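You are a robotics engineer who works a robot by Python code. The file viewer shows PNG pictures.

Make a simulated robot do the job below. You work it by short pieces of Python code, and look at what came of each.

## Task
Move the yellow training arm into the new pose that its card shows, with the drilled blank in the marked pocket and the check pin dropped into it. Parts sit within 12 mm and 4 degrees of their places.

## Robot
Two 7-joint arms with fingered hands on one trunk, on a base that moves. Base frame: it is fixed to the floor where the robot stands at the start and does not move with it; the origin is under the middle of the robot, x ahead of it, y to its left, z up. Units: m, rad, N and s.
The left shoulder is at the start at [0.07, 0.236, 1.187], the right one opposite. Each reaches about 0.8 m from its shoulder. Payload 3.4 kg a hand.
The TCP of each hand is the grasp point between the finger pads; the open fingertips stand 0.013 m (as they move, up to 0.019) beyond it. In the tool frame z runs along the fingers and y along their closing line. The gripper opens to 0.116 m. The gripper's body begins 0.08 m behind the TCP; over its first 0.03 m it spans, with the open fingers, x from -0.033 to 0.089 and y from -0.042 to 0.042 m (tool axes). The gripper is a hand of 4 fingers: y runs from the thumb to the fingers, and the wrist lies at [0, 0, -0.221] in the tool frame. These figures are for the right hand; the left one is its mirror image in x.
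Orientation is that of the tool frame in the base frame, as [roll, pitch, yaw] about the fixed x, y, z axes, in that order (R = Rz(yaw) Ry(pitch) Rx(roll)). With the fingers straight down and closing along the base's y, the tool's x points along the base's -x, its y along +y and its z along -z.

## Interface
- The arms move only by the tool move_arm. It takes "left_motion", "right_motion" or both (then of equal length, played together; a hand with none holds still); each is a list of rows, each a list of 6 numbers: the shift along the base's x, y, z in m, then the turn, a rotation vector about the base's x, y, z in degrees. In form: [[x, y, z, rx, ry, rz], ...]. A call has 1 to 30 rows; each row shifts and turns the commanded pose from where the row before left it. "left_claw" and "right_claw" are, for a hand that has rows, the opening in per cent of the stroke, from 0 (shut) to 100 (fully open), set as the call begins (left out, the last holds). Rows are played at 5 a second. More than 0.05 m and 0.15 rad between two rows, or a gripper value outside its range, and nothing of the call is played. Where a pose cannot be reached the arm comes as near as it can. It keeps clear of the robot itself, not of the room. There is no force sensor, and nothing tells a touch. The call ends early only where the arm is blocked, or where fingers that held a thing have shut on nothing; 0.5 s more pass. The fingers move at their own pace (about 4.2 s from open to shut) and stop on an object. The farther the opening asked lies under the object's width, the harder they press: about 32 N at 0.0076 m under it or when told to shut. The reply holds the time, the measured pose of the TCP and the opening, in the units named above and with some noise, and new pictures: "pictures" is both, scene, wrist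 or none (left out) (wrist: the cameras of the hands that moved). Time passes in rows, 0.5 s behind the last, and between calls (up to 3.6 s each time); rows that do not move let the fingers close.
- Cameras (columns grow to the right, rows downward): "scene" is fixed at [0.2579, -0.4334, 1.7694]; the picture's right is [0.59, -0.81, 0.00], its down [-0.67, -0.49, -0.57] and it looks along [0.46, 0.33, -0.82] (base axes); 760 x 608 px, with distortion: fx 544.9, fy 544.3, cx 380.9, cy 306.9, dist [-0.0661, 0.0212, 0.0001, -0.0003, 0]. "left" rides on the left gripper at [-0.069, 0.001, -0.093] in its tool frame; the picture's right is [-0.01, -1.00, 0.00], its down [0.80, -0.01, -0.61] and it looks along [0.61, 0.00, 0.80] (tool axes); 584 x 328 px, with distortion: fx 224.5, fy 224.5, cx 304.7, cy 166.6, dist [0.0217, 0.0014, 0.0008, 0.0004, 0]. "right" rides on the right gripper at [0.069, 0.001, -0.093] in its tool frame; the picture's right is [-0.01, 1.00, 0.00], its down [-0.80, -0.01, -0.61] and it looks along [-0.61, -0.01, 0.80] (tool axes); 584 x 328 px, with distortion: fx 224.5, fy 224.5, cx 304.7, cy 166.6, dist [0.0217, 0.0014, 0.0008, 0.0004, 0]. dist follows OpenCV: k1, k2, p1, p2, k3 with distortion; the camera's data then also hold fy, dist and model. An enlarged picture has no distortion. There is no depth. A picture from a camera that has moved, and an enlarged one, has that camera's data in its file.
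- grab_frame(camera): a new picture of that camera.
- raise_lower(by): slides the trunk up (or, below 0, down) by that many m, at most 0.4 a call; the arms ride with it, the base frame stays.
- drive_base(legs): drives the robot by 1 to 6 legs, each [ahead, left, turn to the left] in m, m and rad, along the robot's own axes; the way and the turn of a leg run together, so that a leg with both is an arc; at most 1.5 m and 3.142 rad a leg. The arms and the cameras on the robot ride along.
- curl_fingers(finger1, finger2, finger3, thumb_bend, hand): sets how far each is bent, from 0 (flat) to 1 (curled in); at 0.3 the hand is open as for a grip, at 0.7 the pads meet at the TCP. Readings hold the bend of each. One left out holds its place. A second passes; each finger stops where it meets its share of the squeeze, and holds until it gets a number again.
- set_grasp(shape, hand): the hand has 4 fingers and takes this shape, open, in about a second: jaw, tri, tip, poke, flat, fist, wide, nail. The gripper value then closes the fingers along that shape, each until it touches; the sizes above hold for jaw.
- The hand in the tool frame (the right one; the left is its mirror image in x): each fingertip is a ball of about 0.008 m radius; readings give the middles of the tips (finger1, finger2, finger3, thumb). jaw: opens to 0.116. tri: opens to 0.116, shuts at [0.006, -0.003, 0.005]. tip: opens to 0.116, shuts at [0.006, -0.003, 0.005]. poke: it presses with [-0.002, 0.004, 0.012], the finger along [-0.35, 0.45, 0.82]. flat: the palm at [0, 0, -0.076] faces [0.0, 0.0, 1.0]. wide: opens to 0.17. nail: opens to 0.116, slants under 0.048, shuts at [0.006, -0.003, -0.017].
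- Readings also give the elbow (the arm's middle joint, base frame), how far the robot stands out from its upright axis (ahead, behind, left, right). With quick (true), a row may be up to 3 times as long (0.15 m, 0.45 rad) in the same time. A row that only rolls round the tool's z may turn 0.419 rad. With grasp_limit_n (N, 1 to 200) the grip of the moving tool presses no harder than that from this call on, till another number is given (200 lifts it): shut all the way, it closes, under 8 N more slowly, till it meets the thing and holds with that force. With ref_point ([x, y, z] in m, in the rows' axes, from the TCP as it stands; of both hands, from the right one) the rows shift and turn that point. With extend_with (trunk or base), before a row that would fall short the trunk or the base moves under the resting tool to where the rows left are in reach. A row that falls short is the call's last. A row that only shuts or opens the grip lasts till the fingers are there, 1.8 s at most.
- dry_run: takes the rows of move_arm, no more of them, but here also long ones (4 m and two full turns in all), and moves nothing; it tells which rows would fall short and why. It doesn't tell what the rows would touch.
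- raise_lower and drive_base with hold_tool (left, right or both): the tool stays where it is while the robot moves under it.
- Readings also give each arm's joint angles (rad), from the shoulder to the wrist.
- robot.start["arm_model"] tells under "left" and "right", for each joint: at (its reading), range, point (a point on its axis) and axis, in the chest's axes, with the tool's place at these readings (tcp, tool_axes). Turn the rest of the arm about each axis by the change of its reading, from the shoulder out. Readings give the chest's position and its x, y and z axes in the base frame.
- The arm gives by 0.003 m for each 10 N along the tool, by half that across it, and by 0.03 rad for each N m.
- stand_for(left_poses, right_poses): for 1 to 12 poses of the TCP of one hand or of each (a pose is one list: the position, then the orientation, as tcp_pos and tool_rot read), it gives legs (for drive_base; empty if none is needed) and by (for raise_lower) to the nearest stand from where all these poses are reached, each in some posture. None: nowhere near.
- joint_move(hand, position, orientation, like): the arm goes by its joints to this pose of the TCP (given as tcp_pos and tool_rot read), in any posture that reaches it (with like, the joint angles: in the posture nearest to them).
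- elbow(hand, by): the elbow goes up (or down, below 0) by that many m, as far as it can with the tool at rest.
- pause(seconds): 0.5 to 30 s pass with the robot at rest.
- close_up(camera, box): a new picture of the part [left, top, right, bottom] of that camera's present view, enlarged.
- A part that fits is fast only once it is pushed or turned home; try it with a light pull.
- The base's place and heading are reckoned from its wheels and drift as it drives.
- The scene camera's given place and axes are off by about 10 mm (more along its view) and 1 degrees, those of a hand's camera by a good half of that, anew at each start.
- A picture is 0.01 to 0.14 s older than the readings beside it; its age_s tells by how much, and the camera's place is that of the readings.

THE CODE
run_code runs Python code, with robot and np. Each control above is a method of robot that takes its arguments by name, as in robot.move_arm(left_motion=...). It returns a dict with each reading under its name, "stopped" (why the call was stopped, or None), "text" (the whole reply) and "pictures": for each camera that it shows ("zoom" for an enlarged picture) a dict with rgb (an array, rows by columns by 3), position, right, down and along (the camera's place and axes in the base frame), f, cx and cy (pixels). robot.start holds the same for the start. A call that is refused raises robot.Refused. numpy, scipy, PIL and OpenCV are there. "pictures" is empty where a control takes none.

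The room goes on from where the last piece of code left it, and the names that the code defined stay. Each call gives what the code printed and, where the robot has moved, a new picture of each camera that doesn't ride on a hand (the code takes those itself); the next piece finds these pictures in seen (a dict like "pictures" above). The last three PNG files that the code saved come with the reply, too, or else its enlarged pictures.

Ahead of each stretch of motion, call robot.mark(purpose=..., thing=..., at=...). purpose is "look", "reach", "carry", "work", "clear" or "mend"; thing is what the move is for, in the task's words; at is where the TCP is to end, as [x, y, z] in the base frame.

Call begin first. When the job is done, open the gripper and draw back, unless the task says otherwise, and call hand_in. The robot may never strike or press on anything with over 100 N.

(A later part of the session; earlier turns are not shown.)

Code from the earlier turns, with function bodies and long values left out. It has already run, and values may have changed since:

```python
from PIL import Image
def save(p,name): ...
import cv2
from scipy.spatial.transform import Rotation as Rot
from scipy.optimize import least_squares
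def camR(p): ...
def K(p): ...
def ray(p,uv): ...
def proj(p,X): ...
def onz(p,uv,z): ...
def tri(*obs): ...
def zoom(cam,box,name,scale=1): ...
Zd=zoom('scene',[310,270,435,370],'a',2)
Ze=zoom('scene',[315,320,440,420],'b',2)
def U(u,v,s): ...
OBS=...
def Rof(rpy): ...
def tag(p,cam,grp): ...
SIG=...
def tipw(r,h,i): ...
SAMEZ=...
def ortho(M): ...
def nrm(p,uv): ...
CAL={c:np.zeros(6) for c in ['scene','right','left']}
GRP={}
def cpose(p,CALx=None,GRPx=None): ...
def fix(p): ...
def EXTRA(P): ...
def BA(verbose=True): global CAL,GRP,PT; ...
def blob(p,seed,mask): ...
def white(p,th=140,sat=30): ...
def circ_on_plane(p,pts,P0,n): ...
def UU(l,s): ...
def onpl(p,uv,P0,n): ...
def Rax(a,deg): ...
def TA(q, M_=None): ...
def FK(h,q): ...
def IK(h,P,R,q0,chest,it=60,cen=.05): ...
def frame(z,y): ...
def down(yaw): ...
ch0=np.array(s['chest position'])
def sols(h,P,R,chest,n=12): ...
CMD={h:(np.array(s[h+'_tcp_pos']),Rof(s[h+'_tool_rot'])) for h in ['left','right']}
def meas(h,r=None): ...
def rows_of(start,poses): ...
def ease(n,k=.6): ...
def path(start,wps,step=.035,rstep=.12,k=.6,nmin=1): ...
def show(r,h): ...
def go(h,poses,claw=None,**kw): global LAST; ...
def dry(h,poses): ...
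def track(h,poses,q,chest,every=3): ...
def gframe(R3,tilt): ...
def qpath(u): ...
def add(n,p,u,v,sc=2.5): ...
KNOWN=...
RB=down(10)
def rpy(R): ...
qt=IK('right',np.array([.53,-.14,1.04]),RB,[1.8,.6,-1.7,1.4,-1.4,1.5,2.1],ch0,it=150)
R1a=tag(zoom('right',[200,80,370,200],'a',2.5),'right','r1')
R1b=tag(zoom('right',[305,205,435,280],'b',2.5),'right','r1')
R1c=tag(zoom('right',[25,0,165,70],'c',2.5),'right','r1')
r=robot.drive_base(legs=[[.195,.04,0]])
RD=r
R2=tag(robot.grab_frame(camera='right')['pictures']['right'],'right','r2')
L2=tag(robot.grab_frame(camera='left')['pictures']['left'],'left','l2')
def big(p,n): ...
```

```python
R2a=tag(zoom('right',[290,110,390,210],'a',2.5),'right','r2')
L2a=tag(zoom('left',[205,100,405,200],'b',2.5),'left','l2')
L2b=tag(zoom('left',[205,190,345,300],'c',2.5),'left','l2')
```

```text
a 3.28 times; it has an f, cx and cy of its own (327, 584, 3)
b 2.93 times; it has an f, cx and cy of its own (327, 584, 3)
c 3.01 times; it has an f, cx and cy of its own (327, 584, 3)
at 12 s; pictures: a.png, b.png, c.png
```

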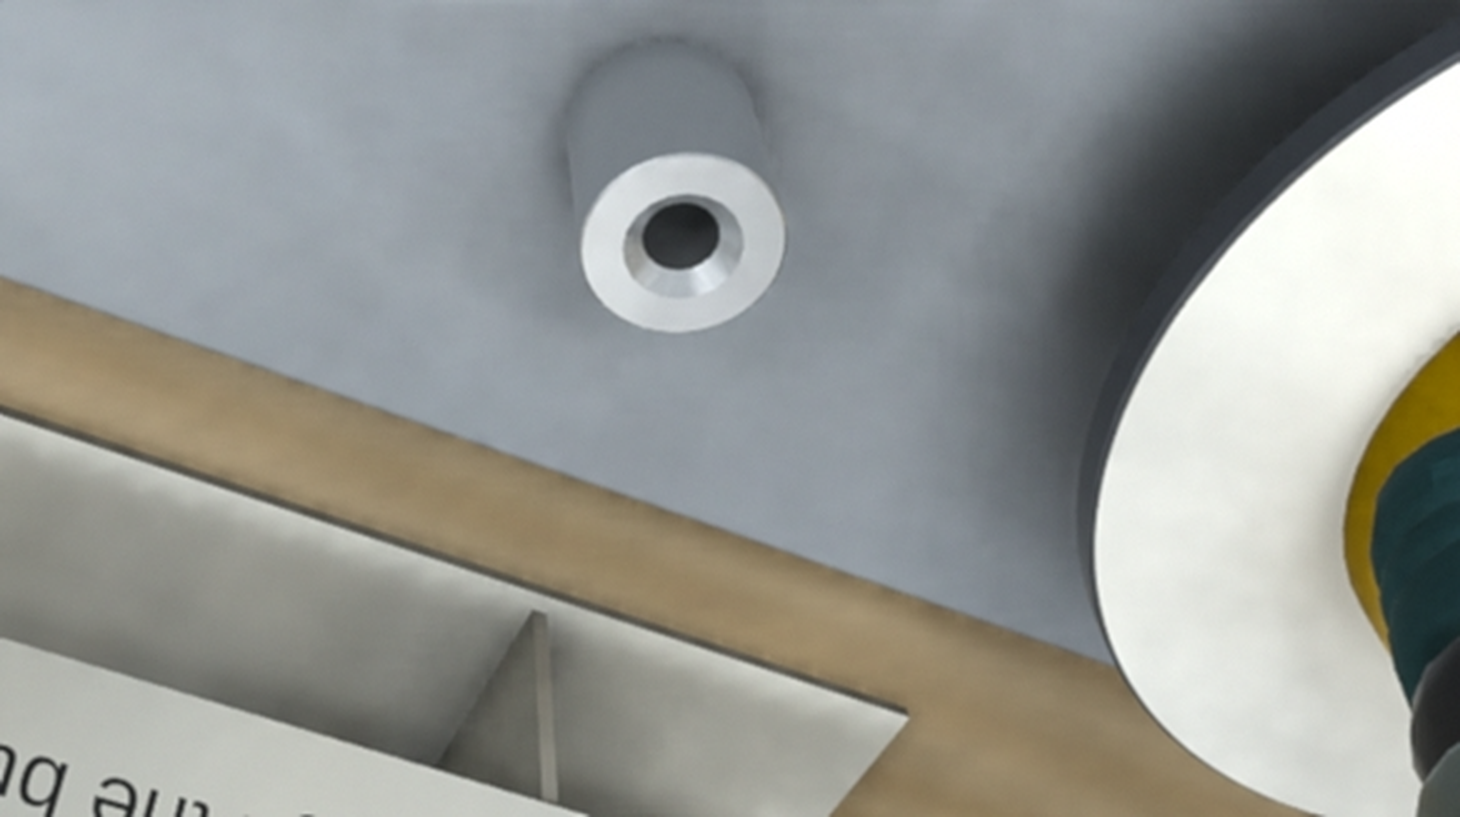

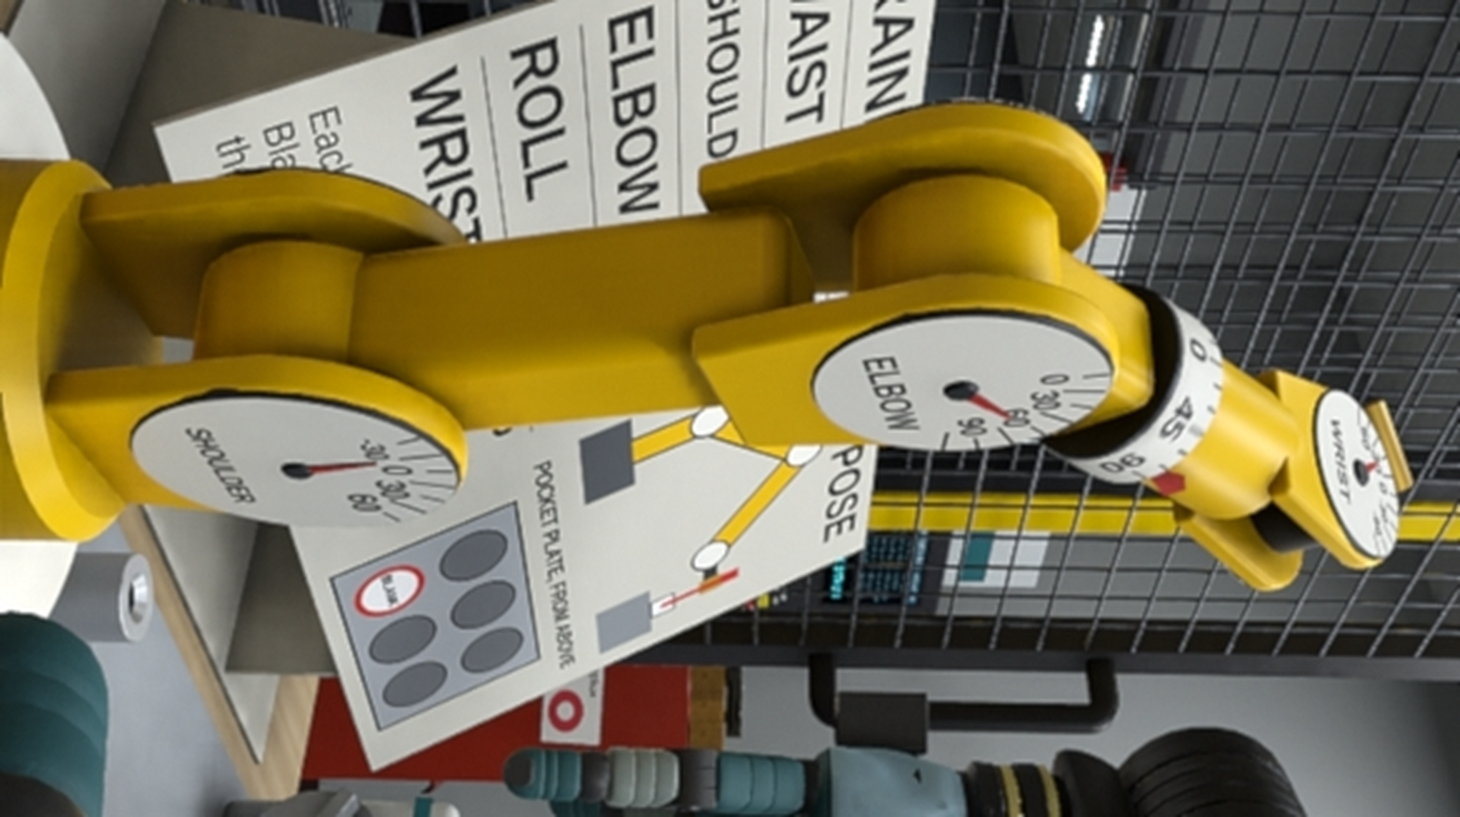

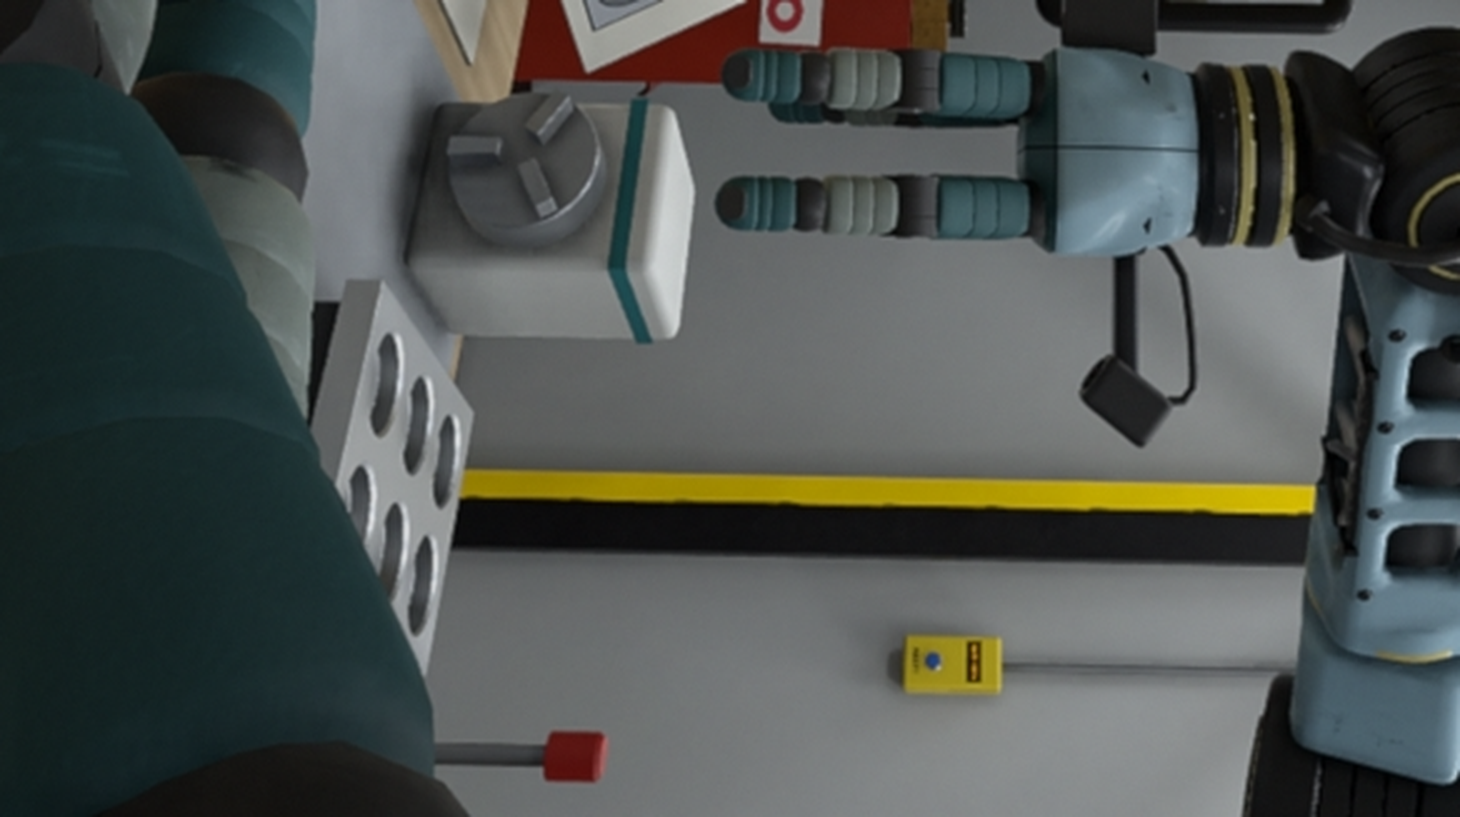

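```python
PRE={None,'r0','l0','l1','r1'}; PIV=np.array([.2,.04,0])
def cpose(p,CALx=None,GRPx=None):
    CALx=CAL if CALx is None else CALx; GRPx=GRP if GRPx is None else GRPx
    if '_R' not in p: p['_R']=ortho(camR(p))
    c=CALx[p['cam']]+GRPx.get(p['grp'],0)
    o,R=np.array(p['position'])+p['_R']@c[:3], p['_R']@cv2.Rodrigues(c[3:])[0]
    if p['grp'] in PRE and 'odo' in GRPx:
        d=GRPx['odo'];Q=cv2.Rodrigues(d[3:])[0]; o=Q@(o-PIV)+PIV+d[:3];R=Q@R
    return o,R
def BA(verbose=True,only=None):
    global CAL,GRP,PT
    names=list(OBS); cams=['scene','right','left']
    grps=sorted({p['grp'] for o in OBS.values() for p,_ in o if p['grp']})+['odo']
    X0=[]
    for n in names:
        o=OBS[n]
        if n in PT: X0.append(PT[n])
        elif len({(p['cam'],p['grp']) for p,_ in o})>1: X0.append(tri(*[(fix(p),uv) for p,uv in o])[0])
        else: X0.append(onz(fix(o[0][0]),o[0][1],.86))
    ob=[(i,p,nrm(p,uv),SIG.get(n,1)*max(0.6/p['f'],.0003)) for i,n in enumerate(names) for p,uv in OBS[n]]
    kn=[(p,nrm(p,uv),X,sg) for p,uv,X,sg in KNOWN]
    x0=np.concatenate([CAL[c] for c in cams]+[GRP.get(g,np.zeros(6)) for g in grps]+X0)
    n0=18+6*len(grps)
    def un(x):
        return {c:x[6*i:6*i+6] for i,c in enumerate(cams)},{g:x[18+6*i:24+6*i] for i,g in enumerate(grps)},x[n0:].reshape(-1,3)
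    def f(x):
        C,G,X=un(x); r=[]; cache={}
        def cp(p):
            k=(p['cam'],p['grp'])
            if k not in cache: cache[k]=cpose(p,C,G)
            return cache[k]
        for i,p,n,sg in ob:
            o,R=cp(p); c=R.T@(X[i]-o); r+=list((c[:2]/c[2]-n)/sg)
        for p,n,Xk,sg in kn:
            o,R=cpose(p,C,{}); c=R.T@(Xk-o); r+=list((c[:2]-n*c[2])/sg)
        r+=list(C['scene']/np.array([.006,.006,.012,.01,.01,.01]))
        for c in cams[1:]: r+=list(C[c]/np.array([.0035,.0035,.006,.006,.006,.006]))
        for g in grps: r+=list(G[g]/(np.array([.0006]*3+[.0018]*3) if g!='odo' else np.array([.01,.01,1e-4,1e-4,1e-4,.01])))
        P=dict(zip(names,X))
        for s_ in SAMEZ:
            z=np.array([P[k][2] for k in s_]); r+=list((z-z.mean())/.0002)
        r+=EXTRA(P)
        return np.array(r)
    sol=least_squares(f,x0,x_scale=.01,loss='soft_l1',f_scale=2)
    CAL,GRP,X=un(sol.x); PT=dict(zip(names,X))
    sd=np.sqrt(np.diag(np.linalg.pinv(sol.jac.T@sol.jac)))
    print('cost',sol.cost,len(sol.fun)-len(x0))
    for i,c in enumerate(cams): print(c,CAL[c],sd[6*i:6*i+6])
    if verbose:
        for g in grps: print(g,GRP[g])
        res=sol.fun[:2*len(ob)].reshape(-1,2)
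        for i,n in enumerate(names):
            e=np.round([np.linalg.norm(res[j]) for j,o in enumerate(ob) if o[0]==i],1)
            if only is None or n in only or e.max()>2.5: print(n,X[i],sd[n0+3*i:n0+3*i+3],e)
add('blank0',R2a,683.5,246,);add('c_base',R2a,909,717);add('pl_fl',R2,644,37,2)
add('hubS',L2a,297,471);add('hubE',L2a,960,392);add('hubW',L2a,1363,472);add('blank0',L2a,137,597);add('c_tl',L2a,516,502);add('c_tr',L2a,539,660);add('c_bl',L2a,331,578);add('c_blank',L2a,389,590)
add('pl_fl',L2b,381,280);add('pl_fr',L2b,474,411);add('pk_fl',L2b,386,384);add('pk_fm',L2b,419,425);add('pk_fr',L2b,447,461);add('pin0',L2b,602,756);add('teal_nl',L2b,624,268);add('screw_nl',L2,91.5,493,2)
KNOWN+=[(L2b,U(746,76,2.5),tipw(RD,'right',1),.0015),(L2b,U(742,203,2.5),tipw(RD,'right',0),.0015)]
KEY=['pk_nl','blank0','pin0','holder','hubS','hubE','hubW','bush0','screw_nl','screw_nr']
BA(only=KEY)
bl=UU([(581,250),(786,237),(690,152),(675,333),(612,180),(757,175),(755,303),(607,307)],2.5)
print(circ_on_plane(R2a,bl,PT['blank0']-[0,0,.0005],[0,0,1]))
for z in [.858,.86,.862]: print(circ_on_plane(Zd,UU([(878,325),(900,365),(965,387),(1030,362),(1052,320)],2),np.array([.8,0,z]),[0,0,1]))
for dz in [.006,.008,.01]: print(circ_on_plane(Ze,UU([(346,480),(375,424),(442,399),(510,424),(540,470)],2),PT['pk_nl']-[0,0,dz],[0,0,1]))
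```

```text
cost 44.08487507066564 180
scene [-0.0048  0.0034 -0.0216  0.0019  0.0044  0.0037] [0.0016 0.0015 0.0014 0.0016 0.0019 0.0016]
right [-0.0034  0.0045  0.0081 -0.0007 -0.0038 -0.0002] [0.0005 0.0005 0.0006 0.0022 0.002  0.0018]
left [-0.0043 -0.0076 -0.0067 -0.004  -0.004  -0.0107] [0.0006 0.0006 0.0008 0.0013 0.0015 0.0016]
l0 [ 0.0003  0.     -0.0003  0.0004  0.0027  0.0005]
l1 [ 0.0002  0.0002 -0.0001 -0.0007  0.0021 -0.0018]
l2 [-0.0003  0.0002 -0.     -0.0009 -0.0006 -0.0006]
r0 [ 0.0003  0.      0.0001 -0.     -0.0003 -0.0003]
r1 [-0.      0.      0.0004  0.0003  0.0006  0.0003]
r2 [ 0.      0.0004 -0.0001 -0.0006 -0.0002  0.0002]
odo [-0.002   0.0007  0.     -0.      0.     -0.0012]
pk_nl [ 0.6058 -0.1098  0.9156] [0.0008 0.0008 0.0008] [0.5 0.5 0.2 0.2 1. ]
blank0 [ 0.7934 -0.0634  0.8989] [0.0009 0.0008 0.0009] [0.3 0.5 0.7 0.8 0.6 0.4]
pin0 [ 0.518  -0.3104  0.9624] [0.0011 0.001  0.0007] [0.7 0.6 0.5 0.3 0.9]
holder [ 0.518  -0.3104  0.8904] [0.0011 0.001  0.0009] [0.2 0.2 0.  0.3 0.2]
screw_nr [ 0.4743 -0.3277  0.8627] [0.0011 0.001  0.0008] [0.1 0.8 0.2 1.2]
screw_nl [0.6199 0.2295 0.8628] [0.0008 0.0008 0.0008] [0.8 0.4 1.4]
hubS [0.7723 0.0904 0.991 ] [0.0008 0.0008 0.0008] [0.8 0.7 1.4]
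hubE [0.7759 0.1318 1.1455] [0.0008 0.0009 0.0007] [0.5 0.4 0.4]
hubW [0.8036 0.0324 1.2729] [0.0008 0.0009 0.0008] [0.2 0.5 0.9]
bush0 [ 0.8195 -0.02    1.2975] [0.0009 0.0009 0.0009] [0.2 0.3]
(array([ 0.7934, -0.0634,  0.8984]), np.float64(0.01497606882207634), np.float64(0.00013488785315863682))
(array([ 0.7957, -0.0618,  0.858 ]), np.float64(0.01518155211701537), np.float64(0.0001078799971460636))
(array([ 0.7945, -0.0626,  0.86  ]), np.float64(0.015148792298128757), np.float64(0.00010769212795046224))
(array([ 0.7933, -0.0634,  0.862 ]), np.float64(0.015116052504430676), np.float64(0.00010751108341955536))
(array([ 0.6056, -0.1097,  0.9096]), np.float64(0.014783274991271616), np.float64(0.00010830297866692637))
(array([ 0.6064, -0.1089,  0.9076]), np.float64(0.014817114674262465), np.float64(0.00010850645615862083))
(array([ 0.6072, -0.1082,  0.9056]), np.float64(0.014850955930931109), np.float64(0.00010870939193686514))
at 12 s; pictures: none, as the robot has not moved
```

```python
PB=np.array([.7934,-.0634,.892])
robot.mark(purpose='reach',thing='drilled blank',at=PB.tolist())
r=robot.set_grasp(shape='jaw',hand='right'); LAST=r
Pm=(meas('right',r)[0]+meas('right',RD)[0])/2
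Rm=Rot.from_matrix([meas('right',r)[1],meas('right',RD)[1]]).mean().as_matrix()
CMD['right']=(Pm,Rm); print(meas('right',r)[0],r['right_tool_rot'])
ps=path(CMD['right'],[(PB+[-.006,-.003,.06],RB),(PB+[0,0,.025],RB),(PB,RB)],nmin=15,k=.7)
r=go('right',ps,claw=32)
def snap(c,g):
    p=tag(robot.grab_frame(camera=c)['pictures'][c],c,g); big(p,c); return p
R3=snap('right','r3'); RR3=r
L3a=tag(zoom('left',[195,150,295,206],'b',2.5),'left','l2')
```

```text
[ 0.7219 -0.1049  1.0394] [-3.14, -0.001, -2.979]
t 16.5 stopped None | pos [ 0.7943 -0.064   0.8928] err mm [ 0.9 -0.6  0.8] rot err deg [ 0.07  0.13 -0.17] gap 0.0361
  q [1.574, 0.168, -1.888, 0.836, -1.351, 1.339, 2.032] elbow [0.5366, -0.2164, 1.175] chest [0.1964, 0.0419, 1.1863]
  bend [0.57, 0.57, 0.57, 0.57] tips [[0.0189, 0.0255, 0.0057], [-0.0191, 0.0256, 0.0045], [-0.0194, -0.0262, 0.005], [0.0194, -0.027, 0.0057]]
b 5.84 times; it has an f, cx and cy of its own (327, 584, 3)
at 16 s; pictures: scene, right.png, b.png
```

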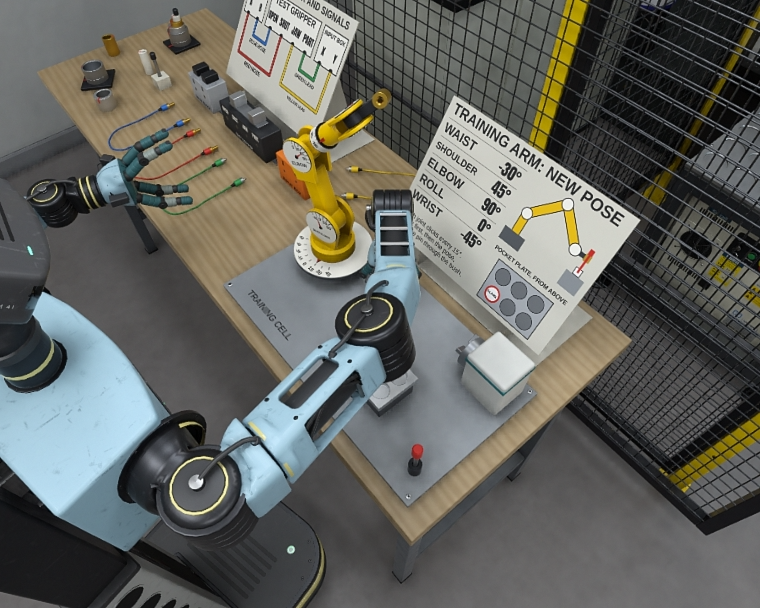

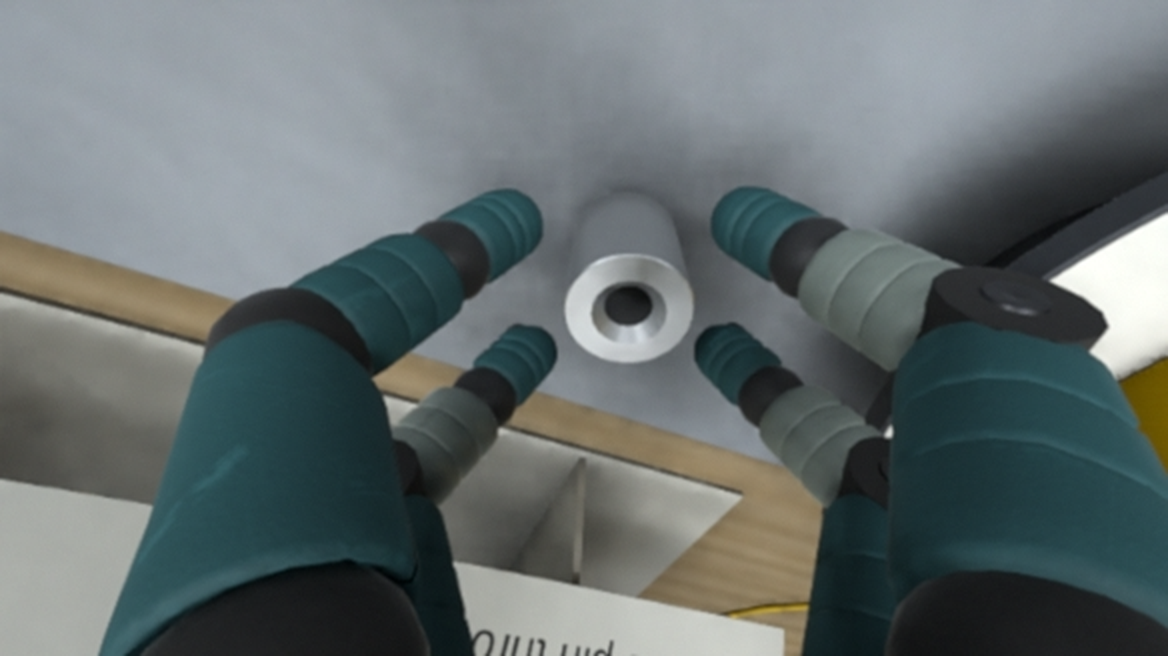

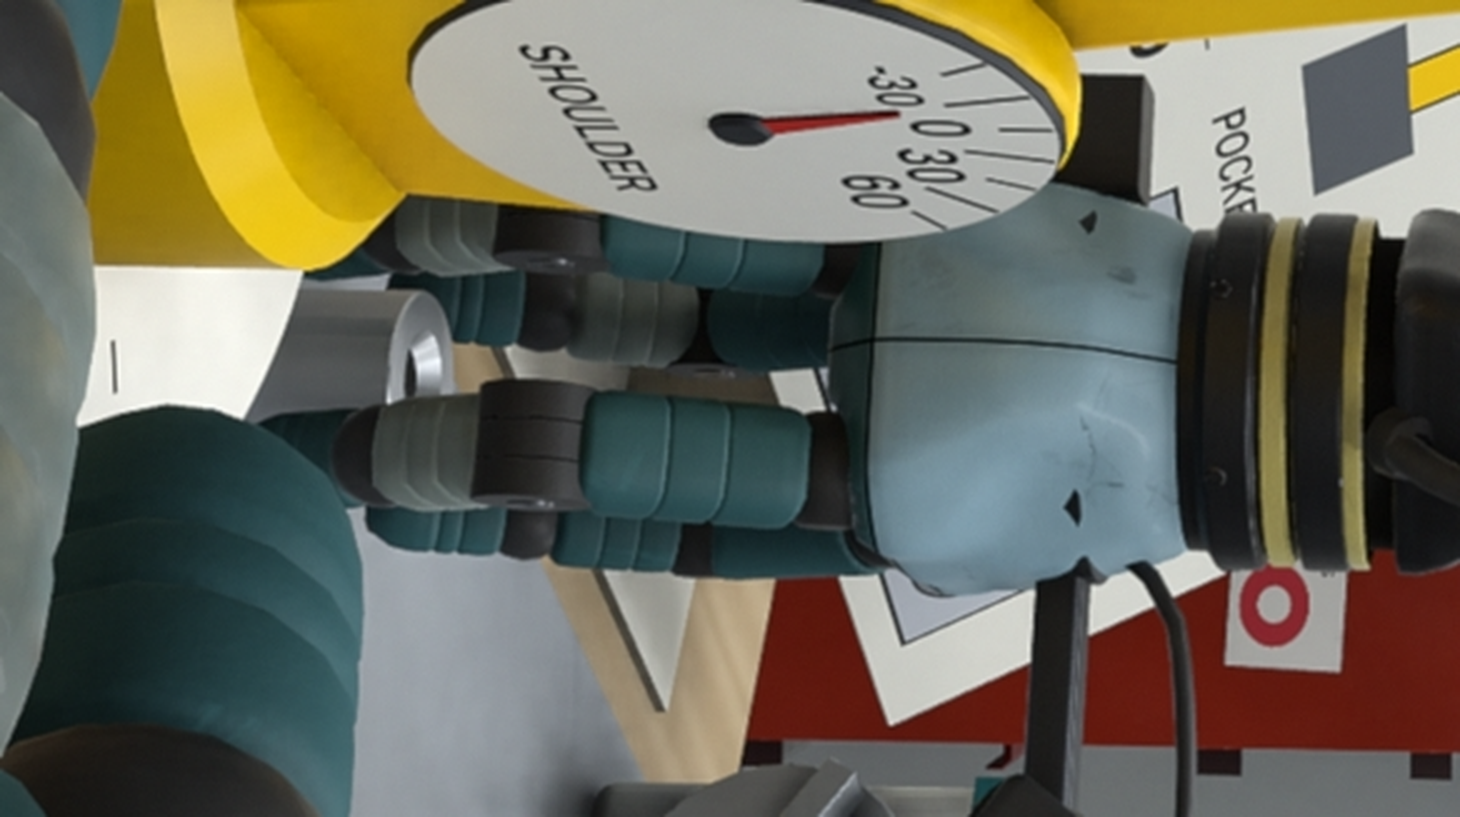

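```python
R3a=tag(zoom('right',[245,85,385,195],'a',2.5),'right','r3')
def totool(X,r=None,h='right'):
    P,R=meas(h,r);return R.T@(X-P)
X=onz(fix(R3),U(629,311,2),.8989);print(X,totool(X))
r=go('right',[CMD['right']]*2,claw=0,grasp_limit_n=10)
R4a=tag(zoom('right',[245,85,385,195],'b',2.5),'right','r4')
```

```text
a 2.98 times; it has an f, cx and cy of its own (327, 584, 3)
[ 0.7905 -0.0638  0.8989] [ 0.0037  0.0009 -0.0061]
t 18.5 stopped None | pos [ 0.794  -0.064   0.8926] err mm [ 0.6 -0.6  0.6] rot err deg [ 0.09  0.02 -0.17] gap 0.007
  q [1.576, 0.171, -1.888, 0.84, -1.351, 1.337, 2.035] elbow [0.5366, -0.2164, 1.175] chest [0.1965, 0.042, 1.1863]
  bend [0.7, 0.7, 0.7, 0.67] tips [[0.019, 0.0075, 0.0045], [-0.0186, 0.0085, 0.0048], [-0.0197, -0.0083, 0.0038], [0.0191, -0.0086, 0.003]]
b 2.98 times; it has an f, cx and cy of its own (327, 584, 3)
at 18 s; pictures: scene, a.png, b.png
```

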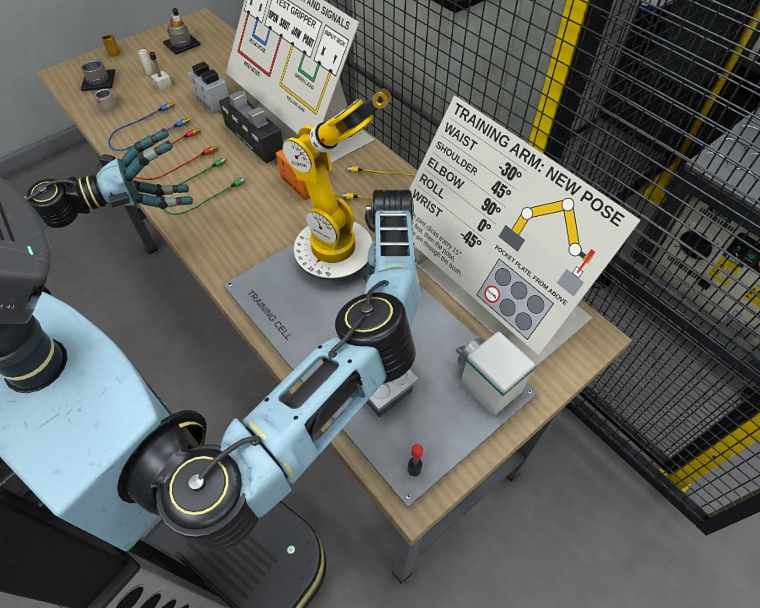

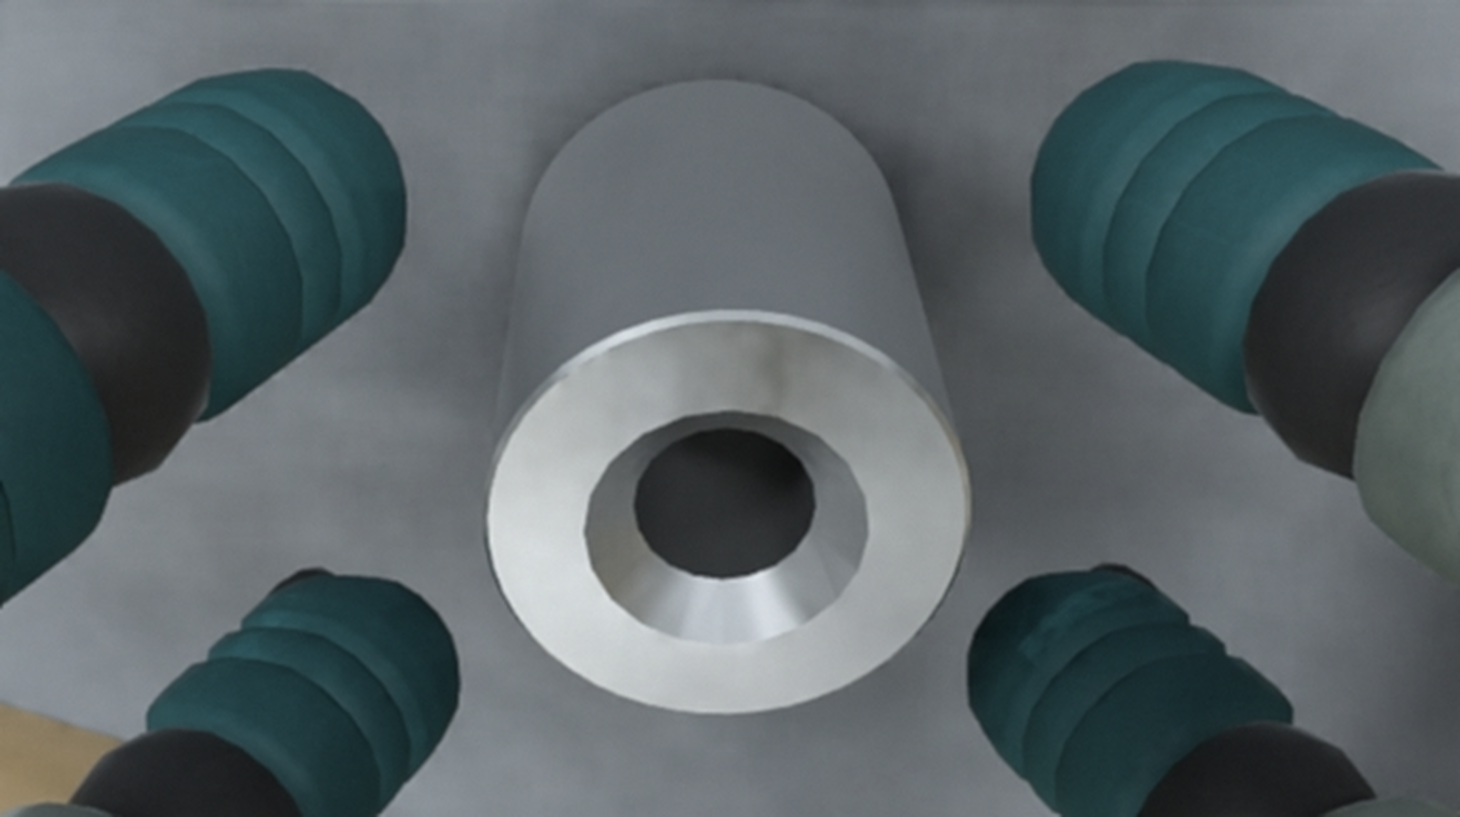

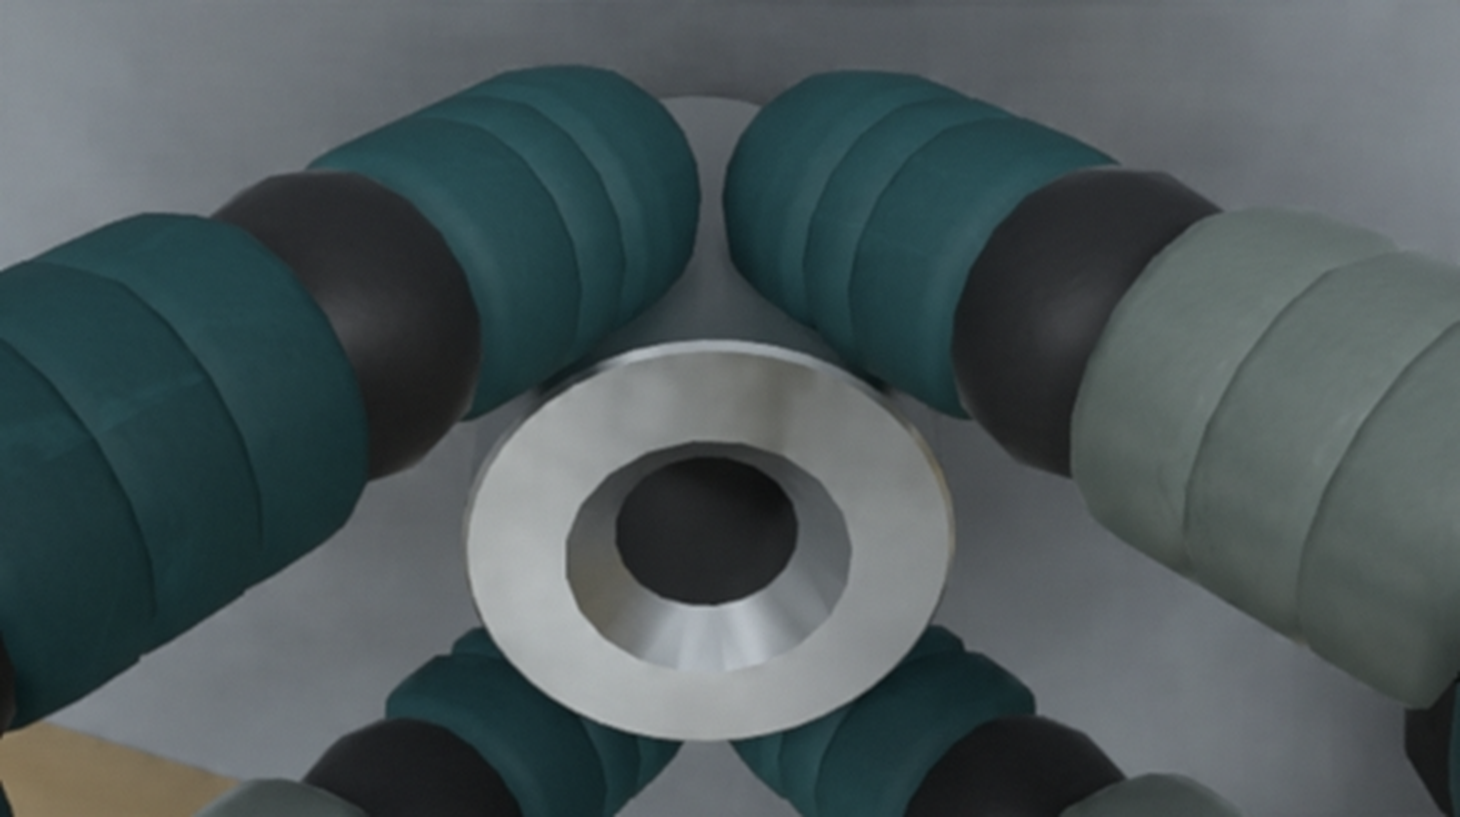

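```python
RR4=r
PK=np.array([.6058,-.1098,.9156])
robot.mark(purpose='carry',thing='drilled blank',at=[.6058,-.1098,.94])
ps=path(CMD['right'],[(PB+[-.002,0,.03],RB)],k=.5,nmin=3)
r=go('right',ps)
R5a=tag(zoom('right',[245,85,385,195],'b',2.5),'right','r5')
```

```text
t 19.6 stopped None | pos [ 0.7902 -0.0621  0.9228] err mm [-1.2  1.3  0.8] rot err deg [ 0.09  0.02 -0.17] gap 0.0046
  q [1.632, 0.195, -1.871, 0.892, -1.339, 1.382, 2.058] elbow [0.5355, -0.2239, 1.1931] chest [0.1965, 0.042, 1.1863]
  bend [0.71, 0.71, 0.7, 0.68] tips [[0.0189, 0.0068, 0.0038], [-0.0188, 0.0069, 0.0022], [-0.0192, -0.008, 0.0034], [0.0188, -0.0077, 0.0028]]
b 2.98 times; it has an f, cx and cy of its own (327, 584, 3)
at 20 s; pictures: scene, b.png
```

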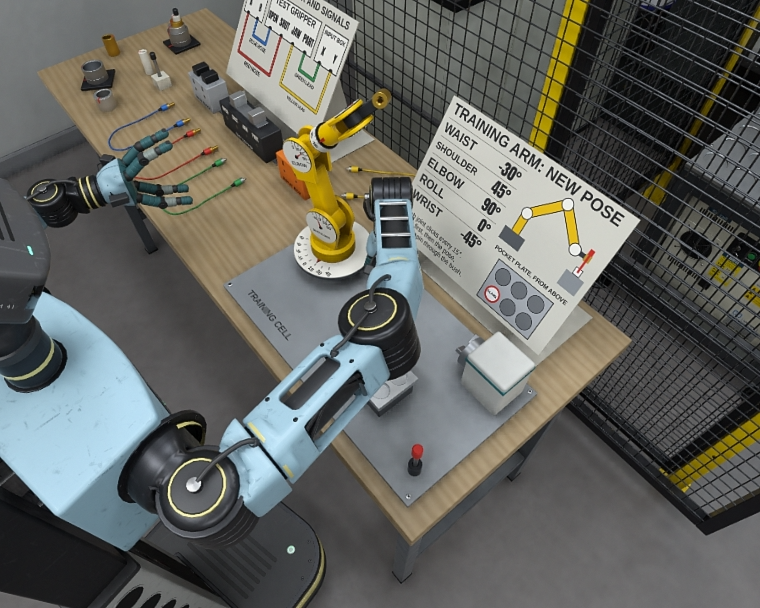

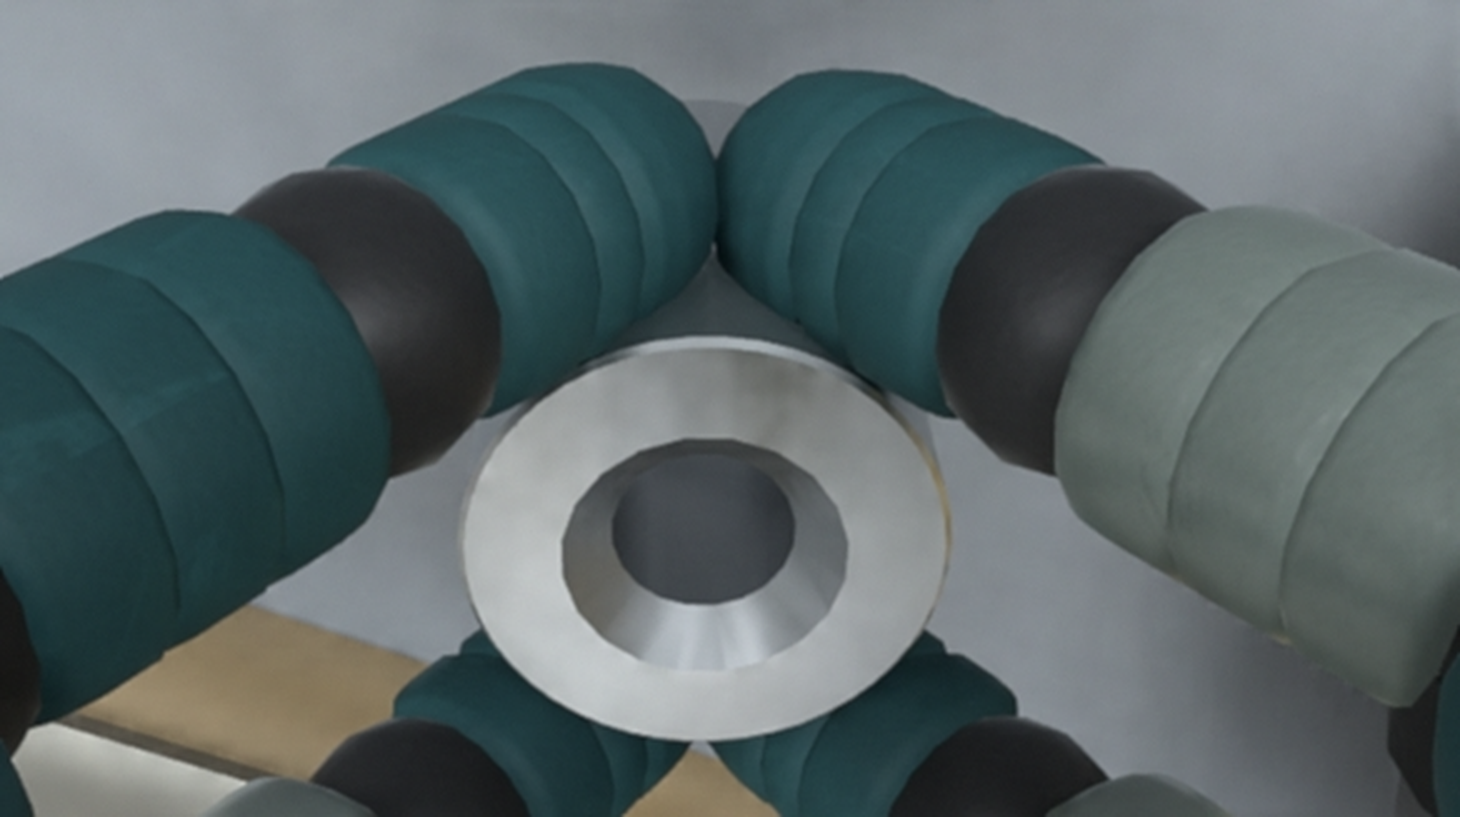

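```python
ps=path(CMD['right'],[([.77,-.069,.975],RB),([.68,-.092,.992],RB),([.6058,-.1098,.98],RB)],k=.7,step=.03)
r=go('right',ps); RR6=r
R6=snap('right','r6')
R6a=tag(zoom('right',[190,30,410,195],'a',2.5),'right','r6')
L6a=tag(zoom('left',[210,218,320,280],'b',2.5),'left','l6')
```

```text
t 23.2 stopped None | pos [ 0.6073 -0.1096  0.9798] err mm [ 1.5  0.2 -0.2] rot err deg [ 0.09  0.02 -0.17] gap 0.0041
  q [1.916, 0.798, -1.901, 2.028, -1.389, 1.396, 2.567] elbow [0.4577, -0.3739, 1.2505] chest [0.1962, 0.0412, 1.1883]
  bend [0.71, 0.71, 0.7, 0.69] tips [[0.0189, 0.0068, 0.0038], [-0.0192, 0.0071, 0.0039], [-0.0192, -0.008, 0.0034], [0.0188, -0.0077, 0.0028]]
a 1.99 times; it has an f, cx and cy of its own (327, 584, 3)
b 5.32 times; it has an f, cx and cy of its own (327, 584, 3)
at 23 s; pictures: scene, right.png, a.png, b.png
```

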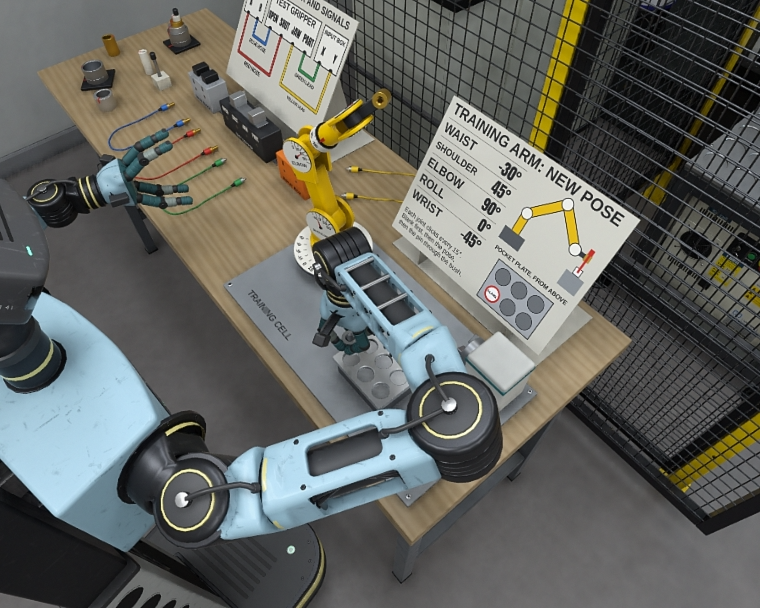

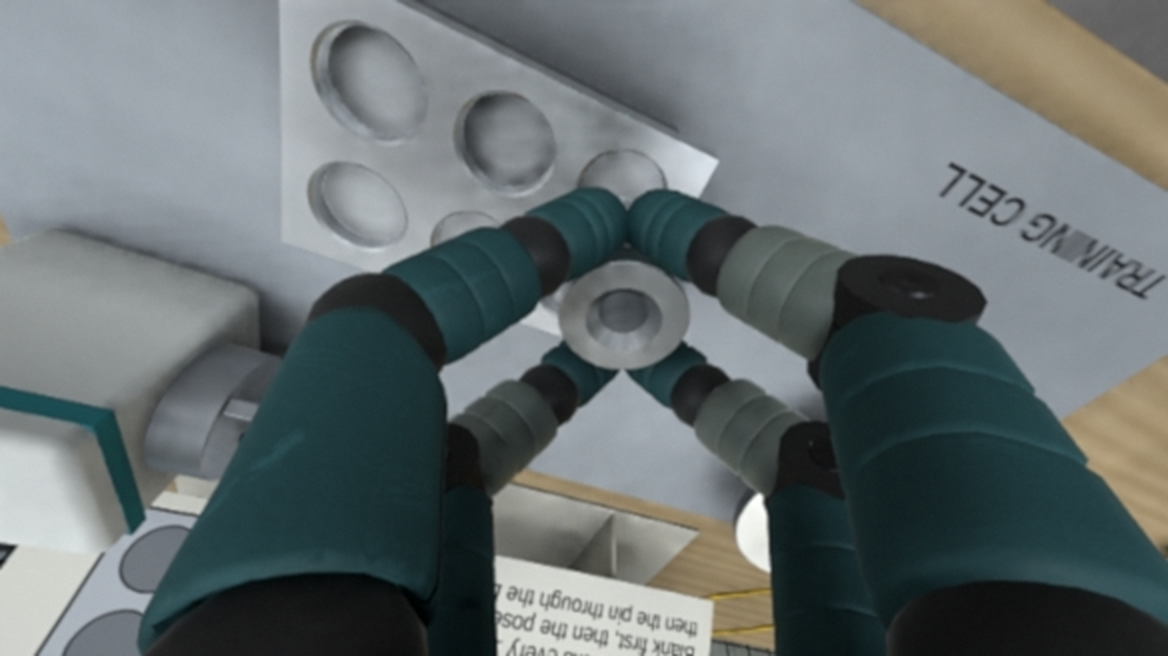

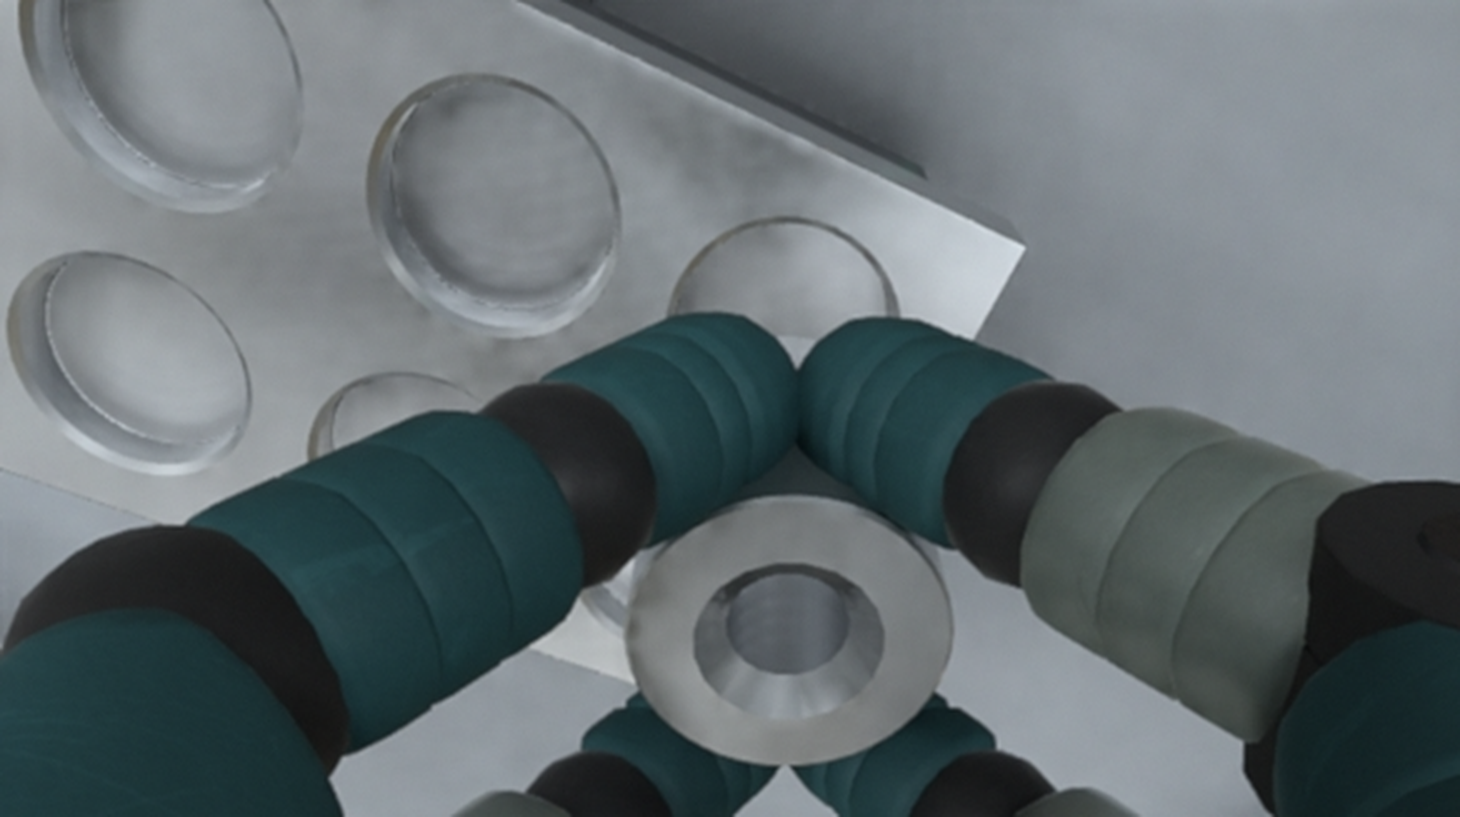

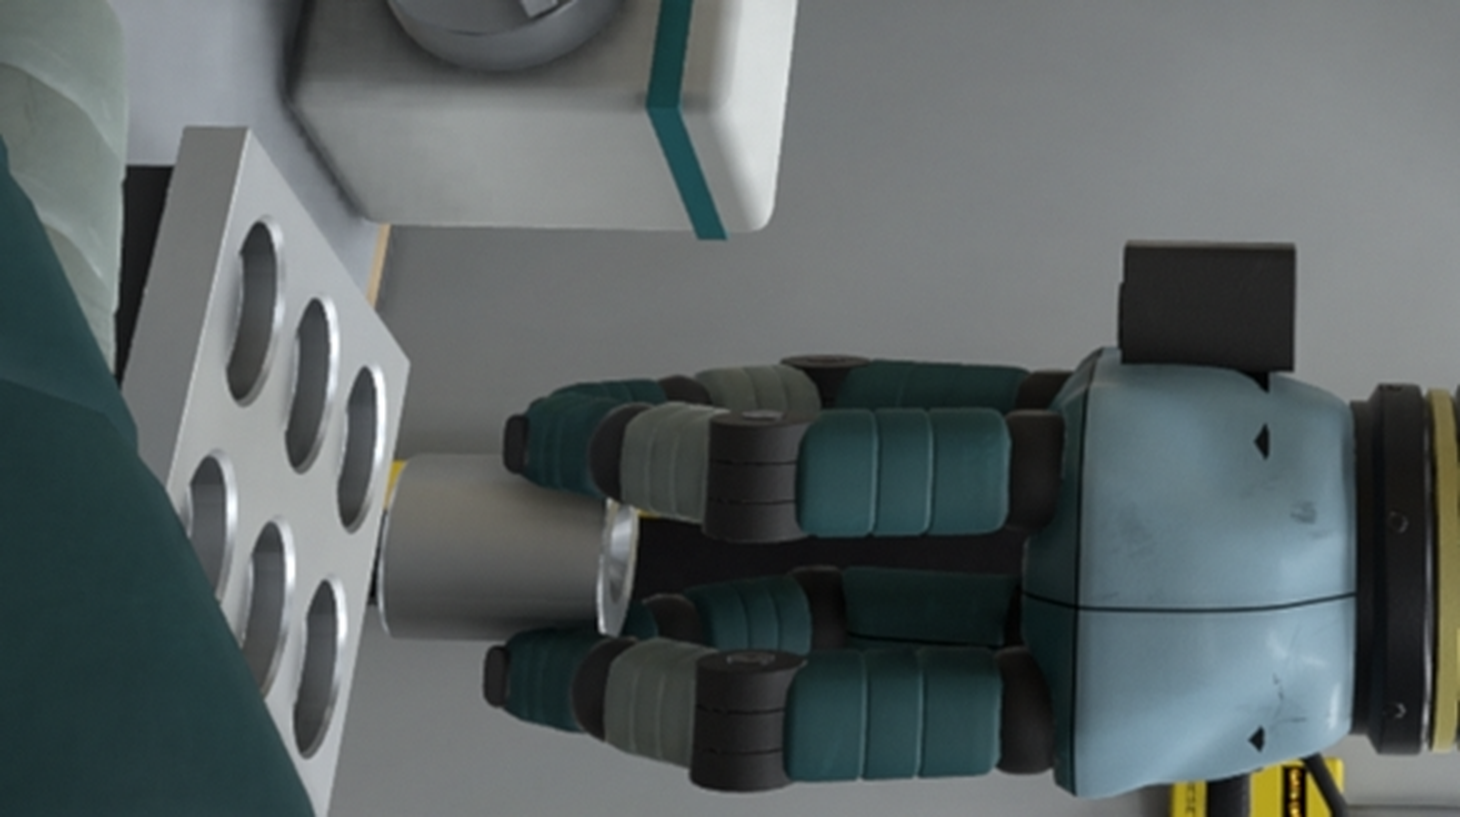

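```python
def circ_r(p,pts,rad,z0,n=(0,0,1)):
    c,r_,e=circ_on_plane(p,pts,onz(fix(p),np.mean(pts,0),z0),n); o=fix(p)['position']
    return o+(c-o)*rad/r_,e
bt=circ_r(R6a,UU([(625,634),(954,626),(788,493),(790,766),(672,535),(903,531),(675,727),(908,722)],2.5),.015,.986)
pk=circ_r(R6a,UU([(669,310),(700,252),(740,225),(790,216),(850,233),(885,272),(899,312)],2.5),.01657,.9156)
pm=circ_r(R6a,UU([(366,190),(470,72),(622,215),(515,338),(395,108),(575,120),(600,298),(410,288)],2.5),.01657,.9156)
pf=circ_r(R6a,UU([(7,330),(88,250),(253,395),(172,476),(200,297),(60,430)],2.5),.01657,.9156)
print(bt,pk,pm,pf,totool(bt[0]))
print(PT['pk_nl'],PT['pk_nl']+PT['pk_fm']-PT['pk_fl'],PT['pk_fr'])
print(onz(fix(R6a),U(1026,247,2.5),.9156),PT['pl_nl'])
# left camera: lateral offset in the plane y = pocket
ny=np.array([0,1.,0])
for nm,uv in [('pk edge',(217,449)),('bot far',(417,455)),('bot near',(398,637)),('top',(619,552)),('bot front',(378,570))]:
    print(nm,onpl(L6a,U(*uv,2.5),PK+([0,.015,0] if nm=='bot front' else 0),ny))
print(onz(fix(L6a),U(255,310,2.5),.9156),PT['pk_fl'])
```

```text
(array([ 0.6061, -0.1106,  0.9869]), np.float64(9.395457304605098e-05)) (array([ 0.6051, -0.1098,  0.9138]), np.float64(4.2222697875064774e-05)) (array([ 0.594 , -0.1502,  0.9165]), np.float64(8.091604117955488e-05)) (array([ 0.6236, -0.2006,  0.917 ]), np.float64(6.050523619723948e-05)) [ 0.0014 -0.0008 -0.0071]
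[ 0.6058 -0.1098  0.9156] [ 0.595  -0.1503  0.9157] [ 0.6252 -0.2016  0.9157]
[ 0.587  -0.0801  0.9156] [ 0.5881 -0.0796  0.9156]
pk edge [ 0.6223 -0.1098  0.9154]
bot far [ 0.622  -0.1098  0.9509]
bot near [ 0.5926 -0.1098  0.9512]
top [ 0.6068 -0.1098  0.9881]
bot front [ 0.6034 -0.0948  0.9504]
[ 0.6464 -0.1199  0.9156] [ 0.6465 -0.1204  0.9156]
at 23 s; pictures: none, as the robot has not moved
```

```python
P,R=CMD['right']
r=go('right',path(CMD['right'],[(P+[-.0015,.0007,-.032],R)],nmin=4))
R7a=tag(zoom('right',[190,50,410,215],'a',2.5),'right','r7')
L7a=tag(zoom('left',[210,218,320,280],'b',2.5),'left','l7')
S7a=tag(zoom('scene',[300,315,425,415],'c',2),'scene',None)
```

```text
t 24.4 stopped None | pos [ 0.6061 -0.1086  0.95  ] err mm [1.8 0.5 2. ] rot err deg [ 0.07  0.13 -0.17] gap 0.0041
  q [1.857, 0.789, -1.936, 2.033, -1.457, 1.339, 2.585] elbow [0.4686, -0.3752, 1.24] chest [0.1963, 0.0411, 1.1883]
  bend [0.71, 0.71, 0.7, 0.69] tips [[0.0189, 0.0068, 0.0038], [-0.0192, 0.0071, 0.0039], [-0.0192, -0.008, 0.0034], [0.0188, -0.0077, 0.0028]]
a 1.99 times; it has an f, cx and cy of its own (327, 584, 3)
b 5.32 times; it has an f, cx and cy of its own (327, 584, 3)
c 6.04 times; it has an f, cx and cy of its own (607, 760, 3)
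at 24 s; pictures: scene, a.png, b.png, c.png
```

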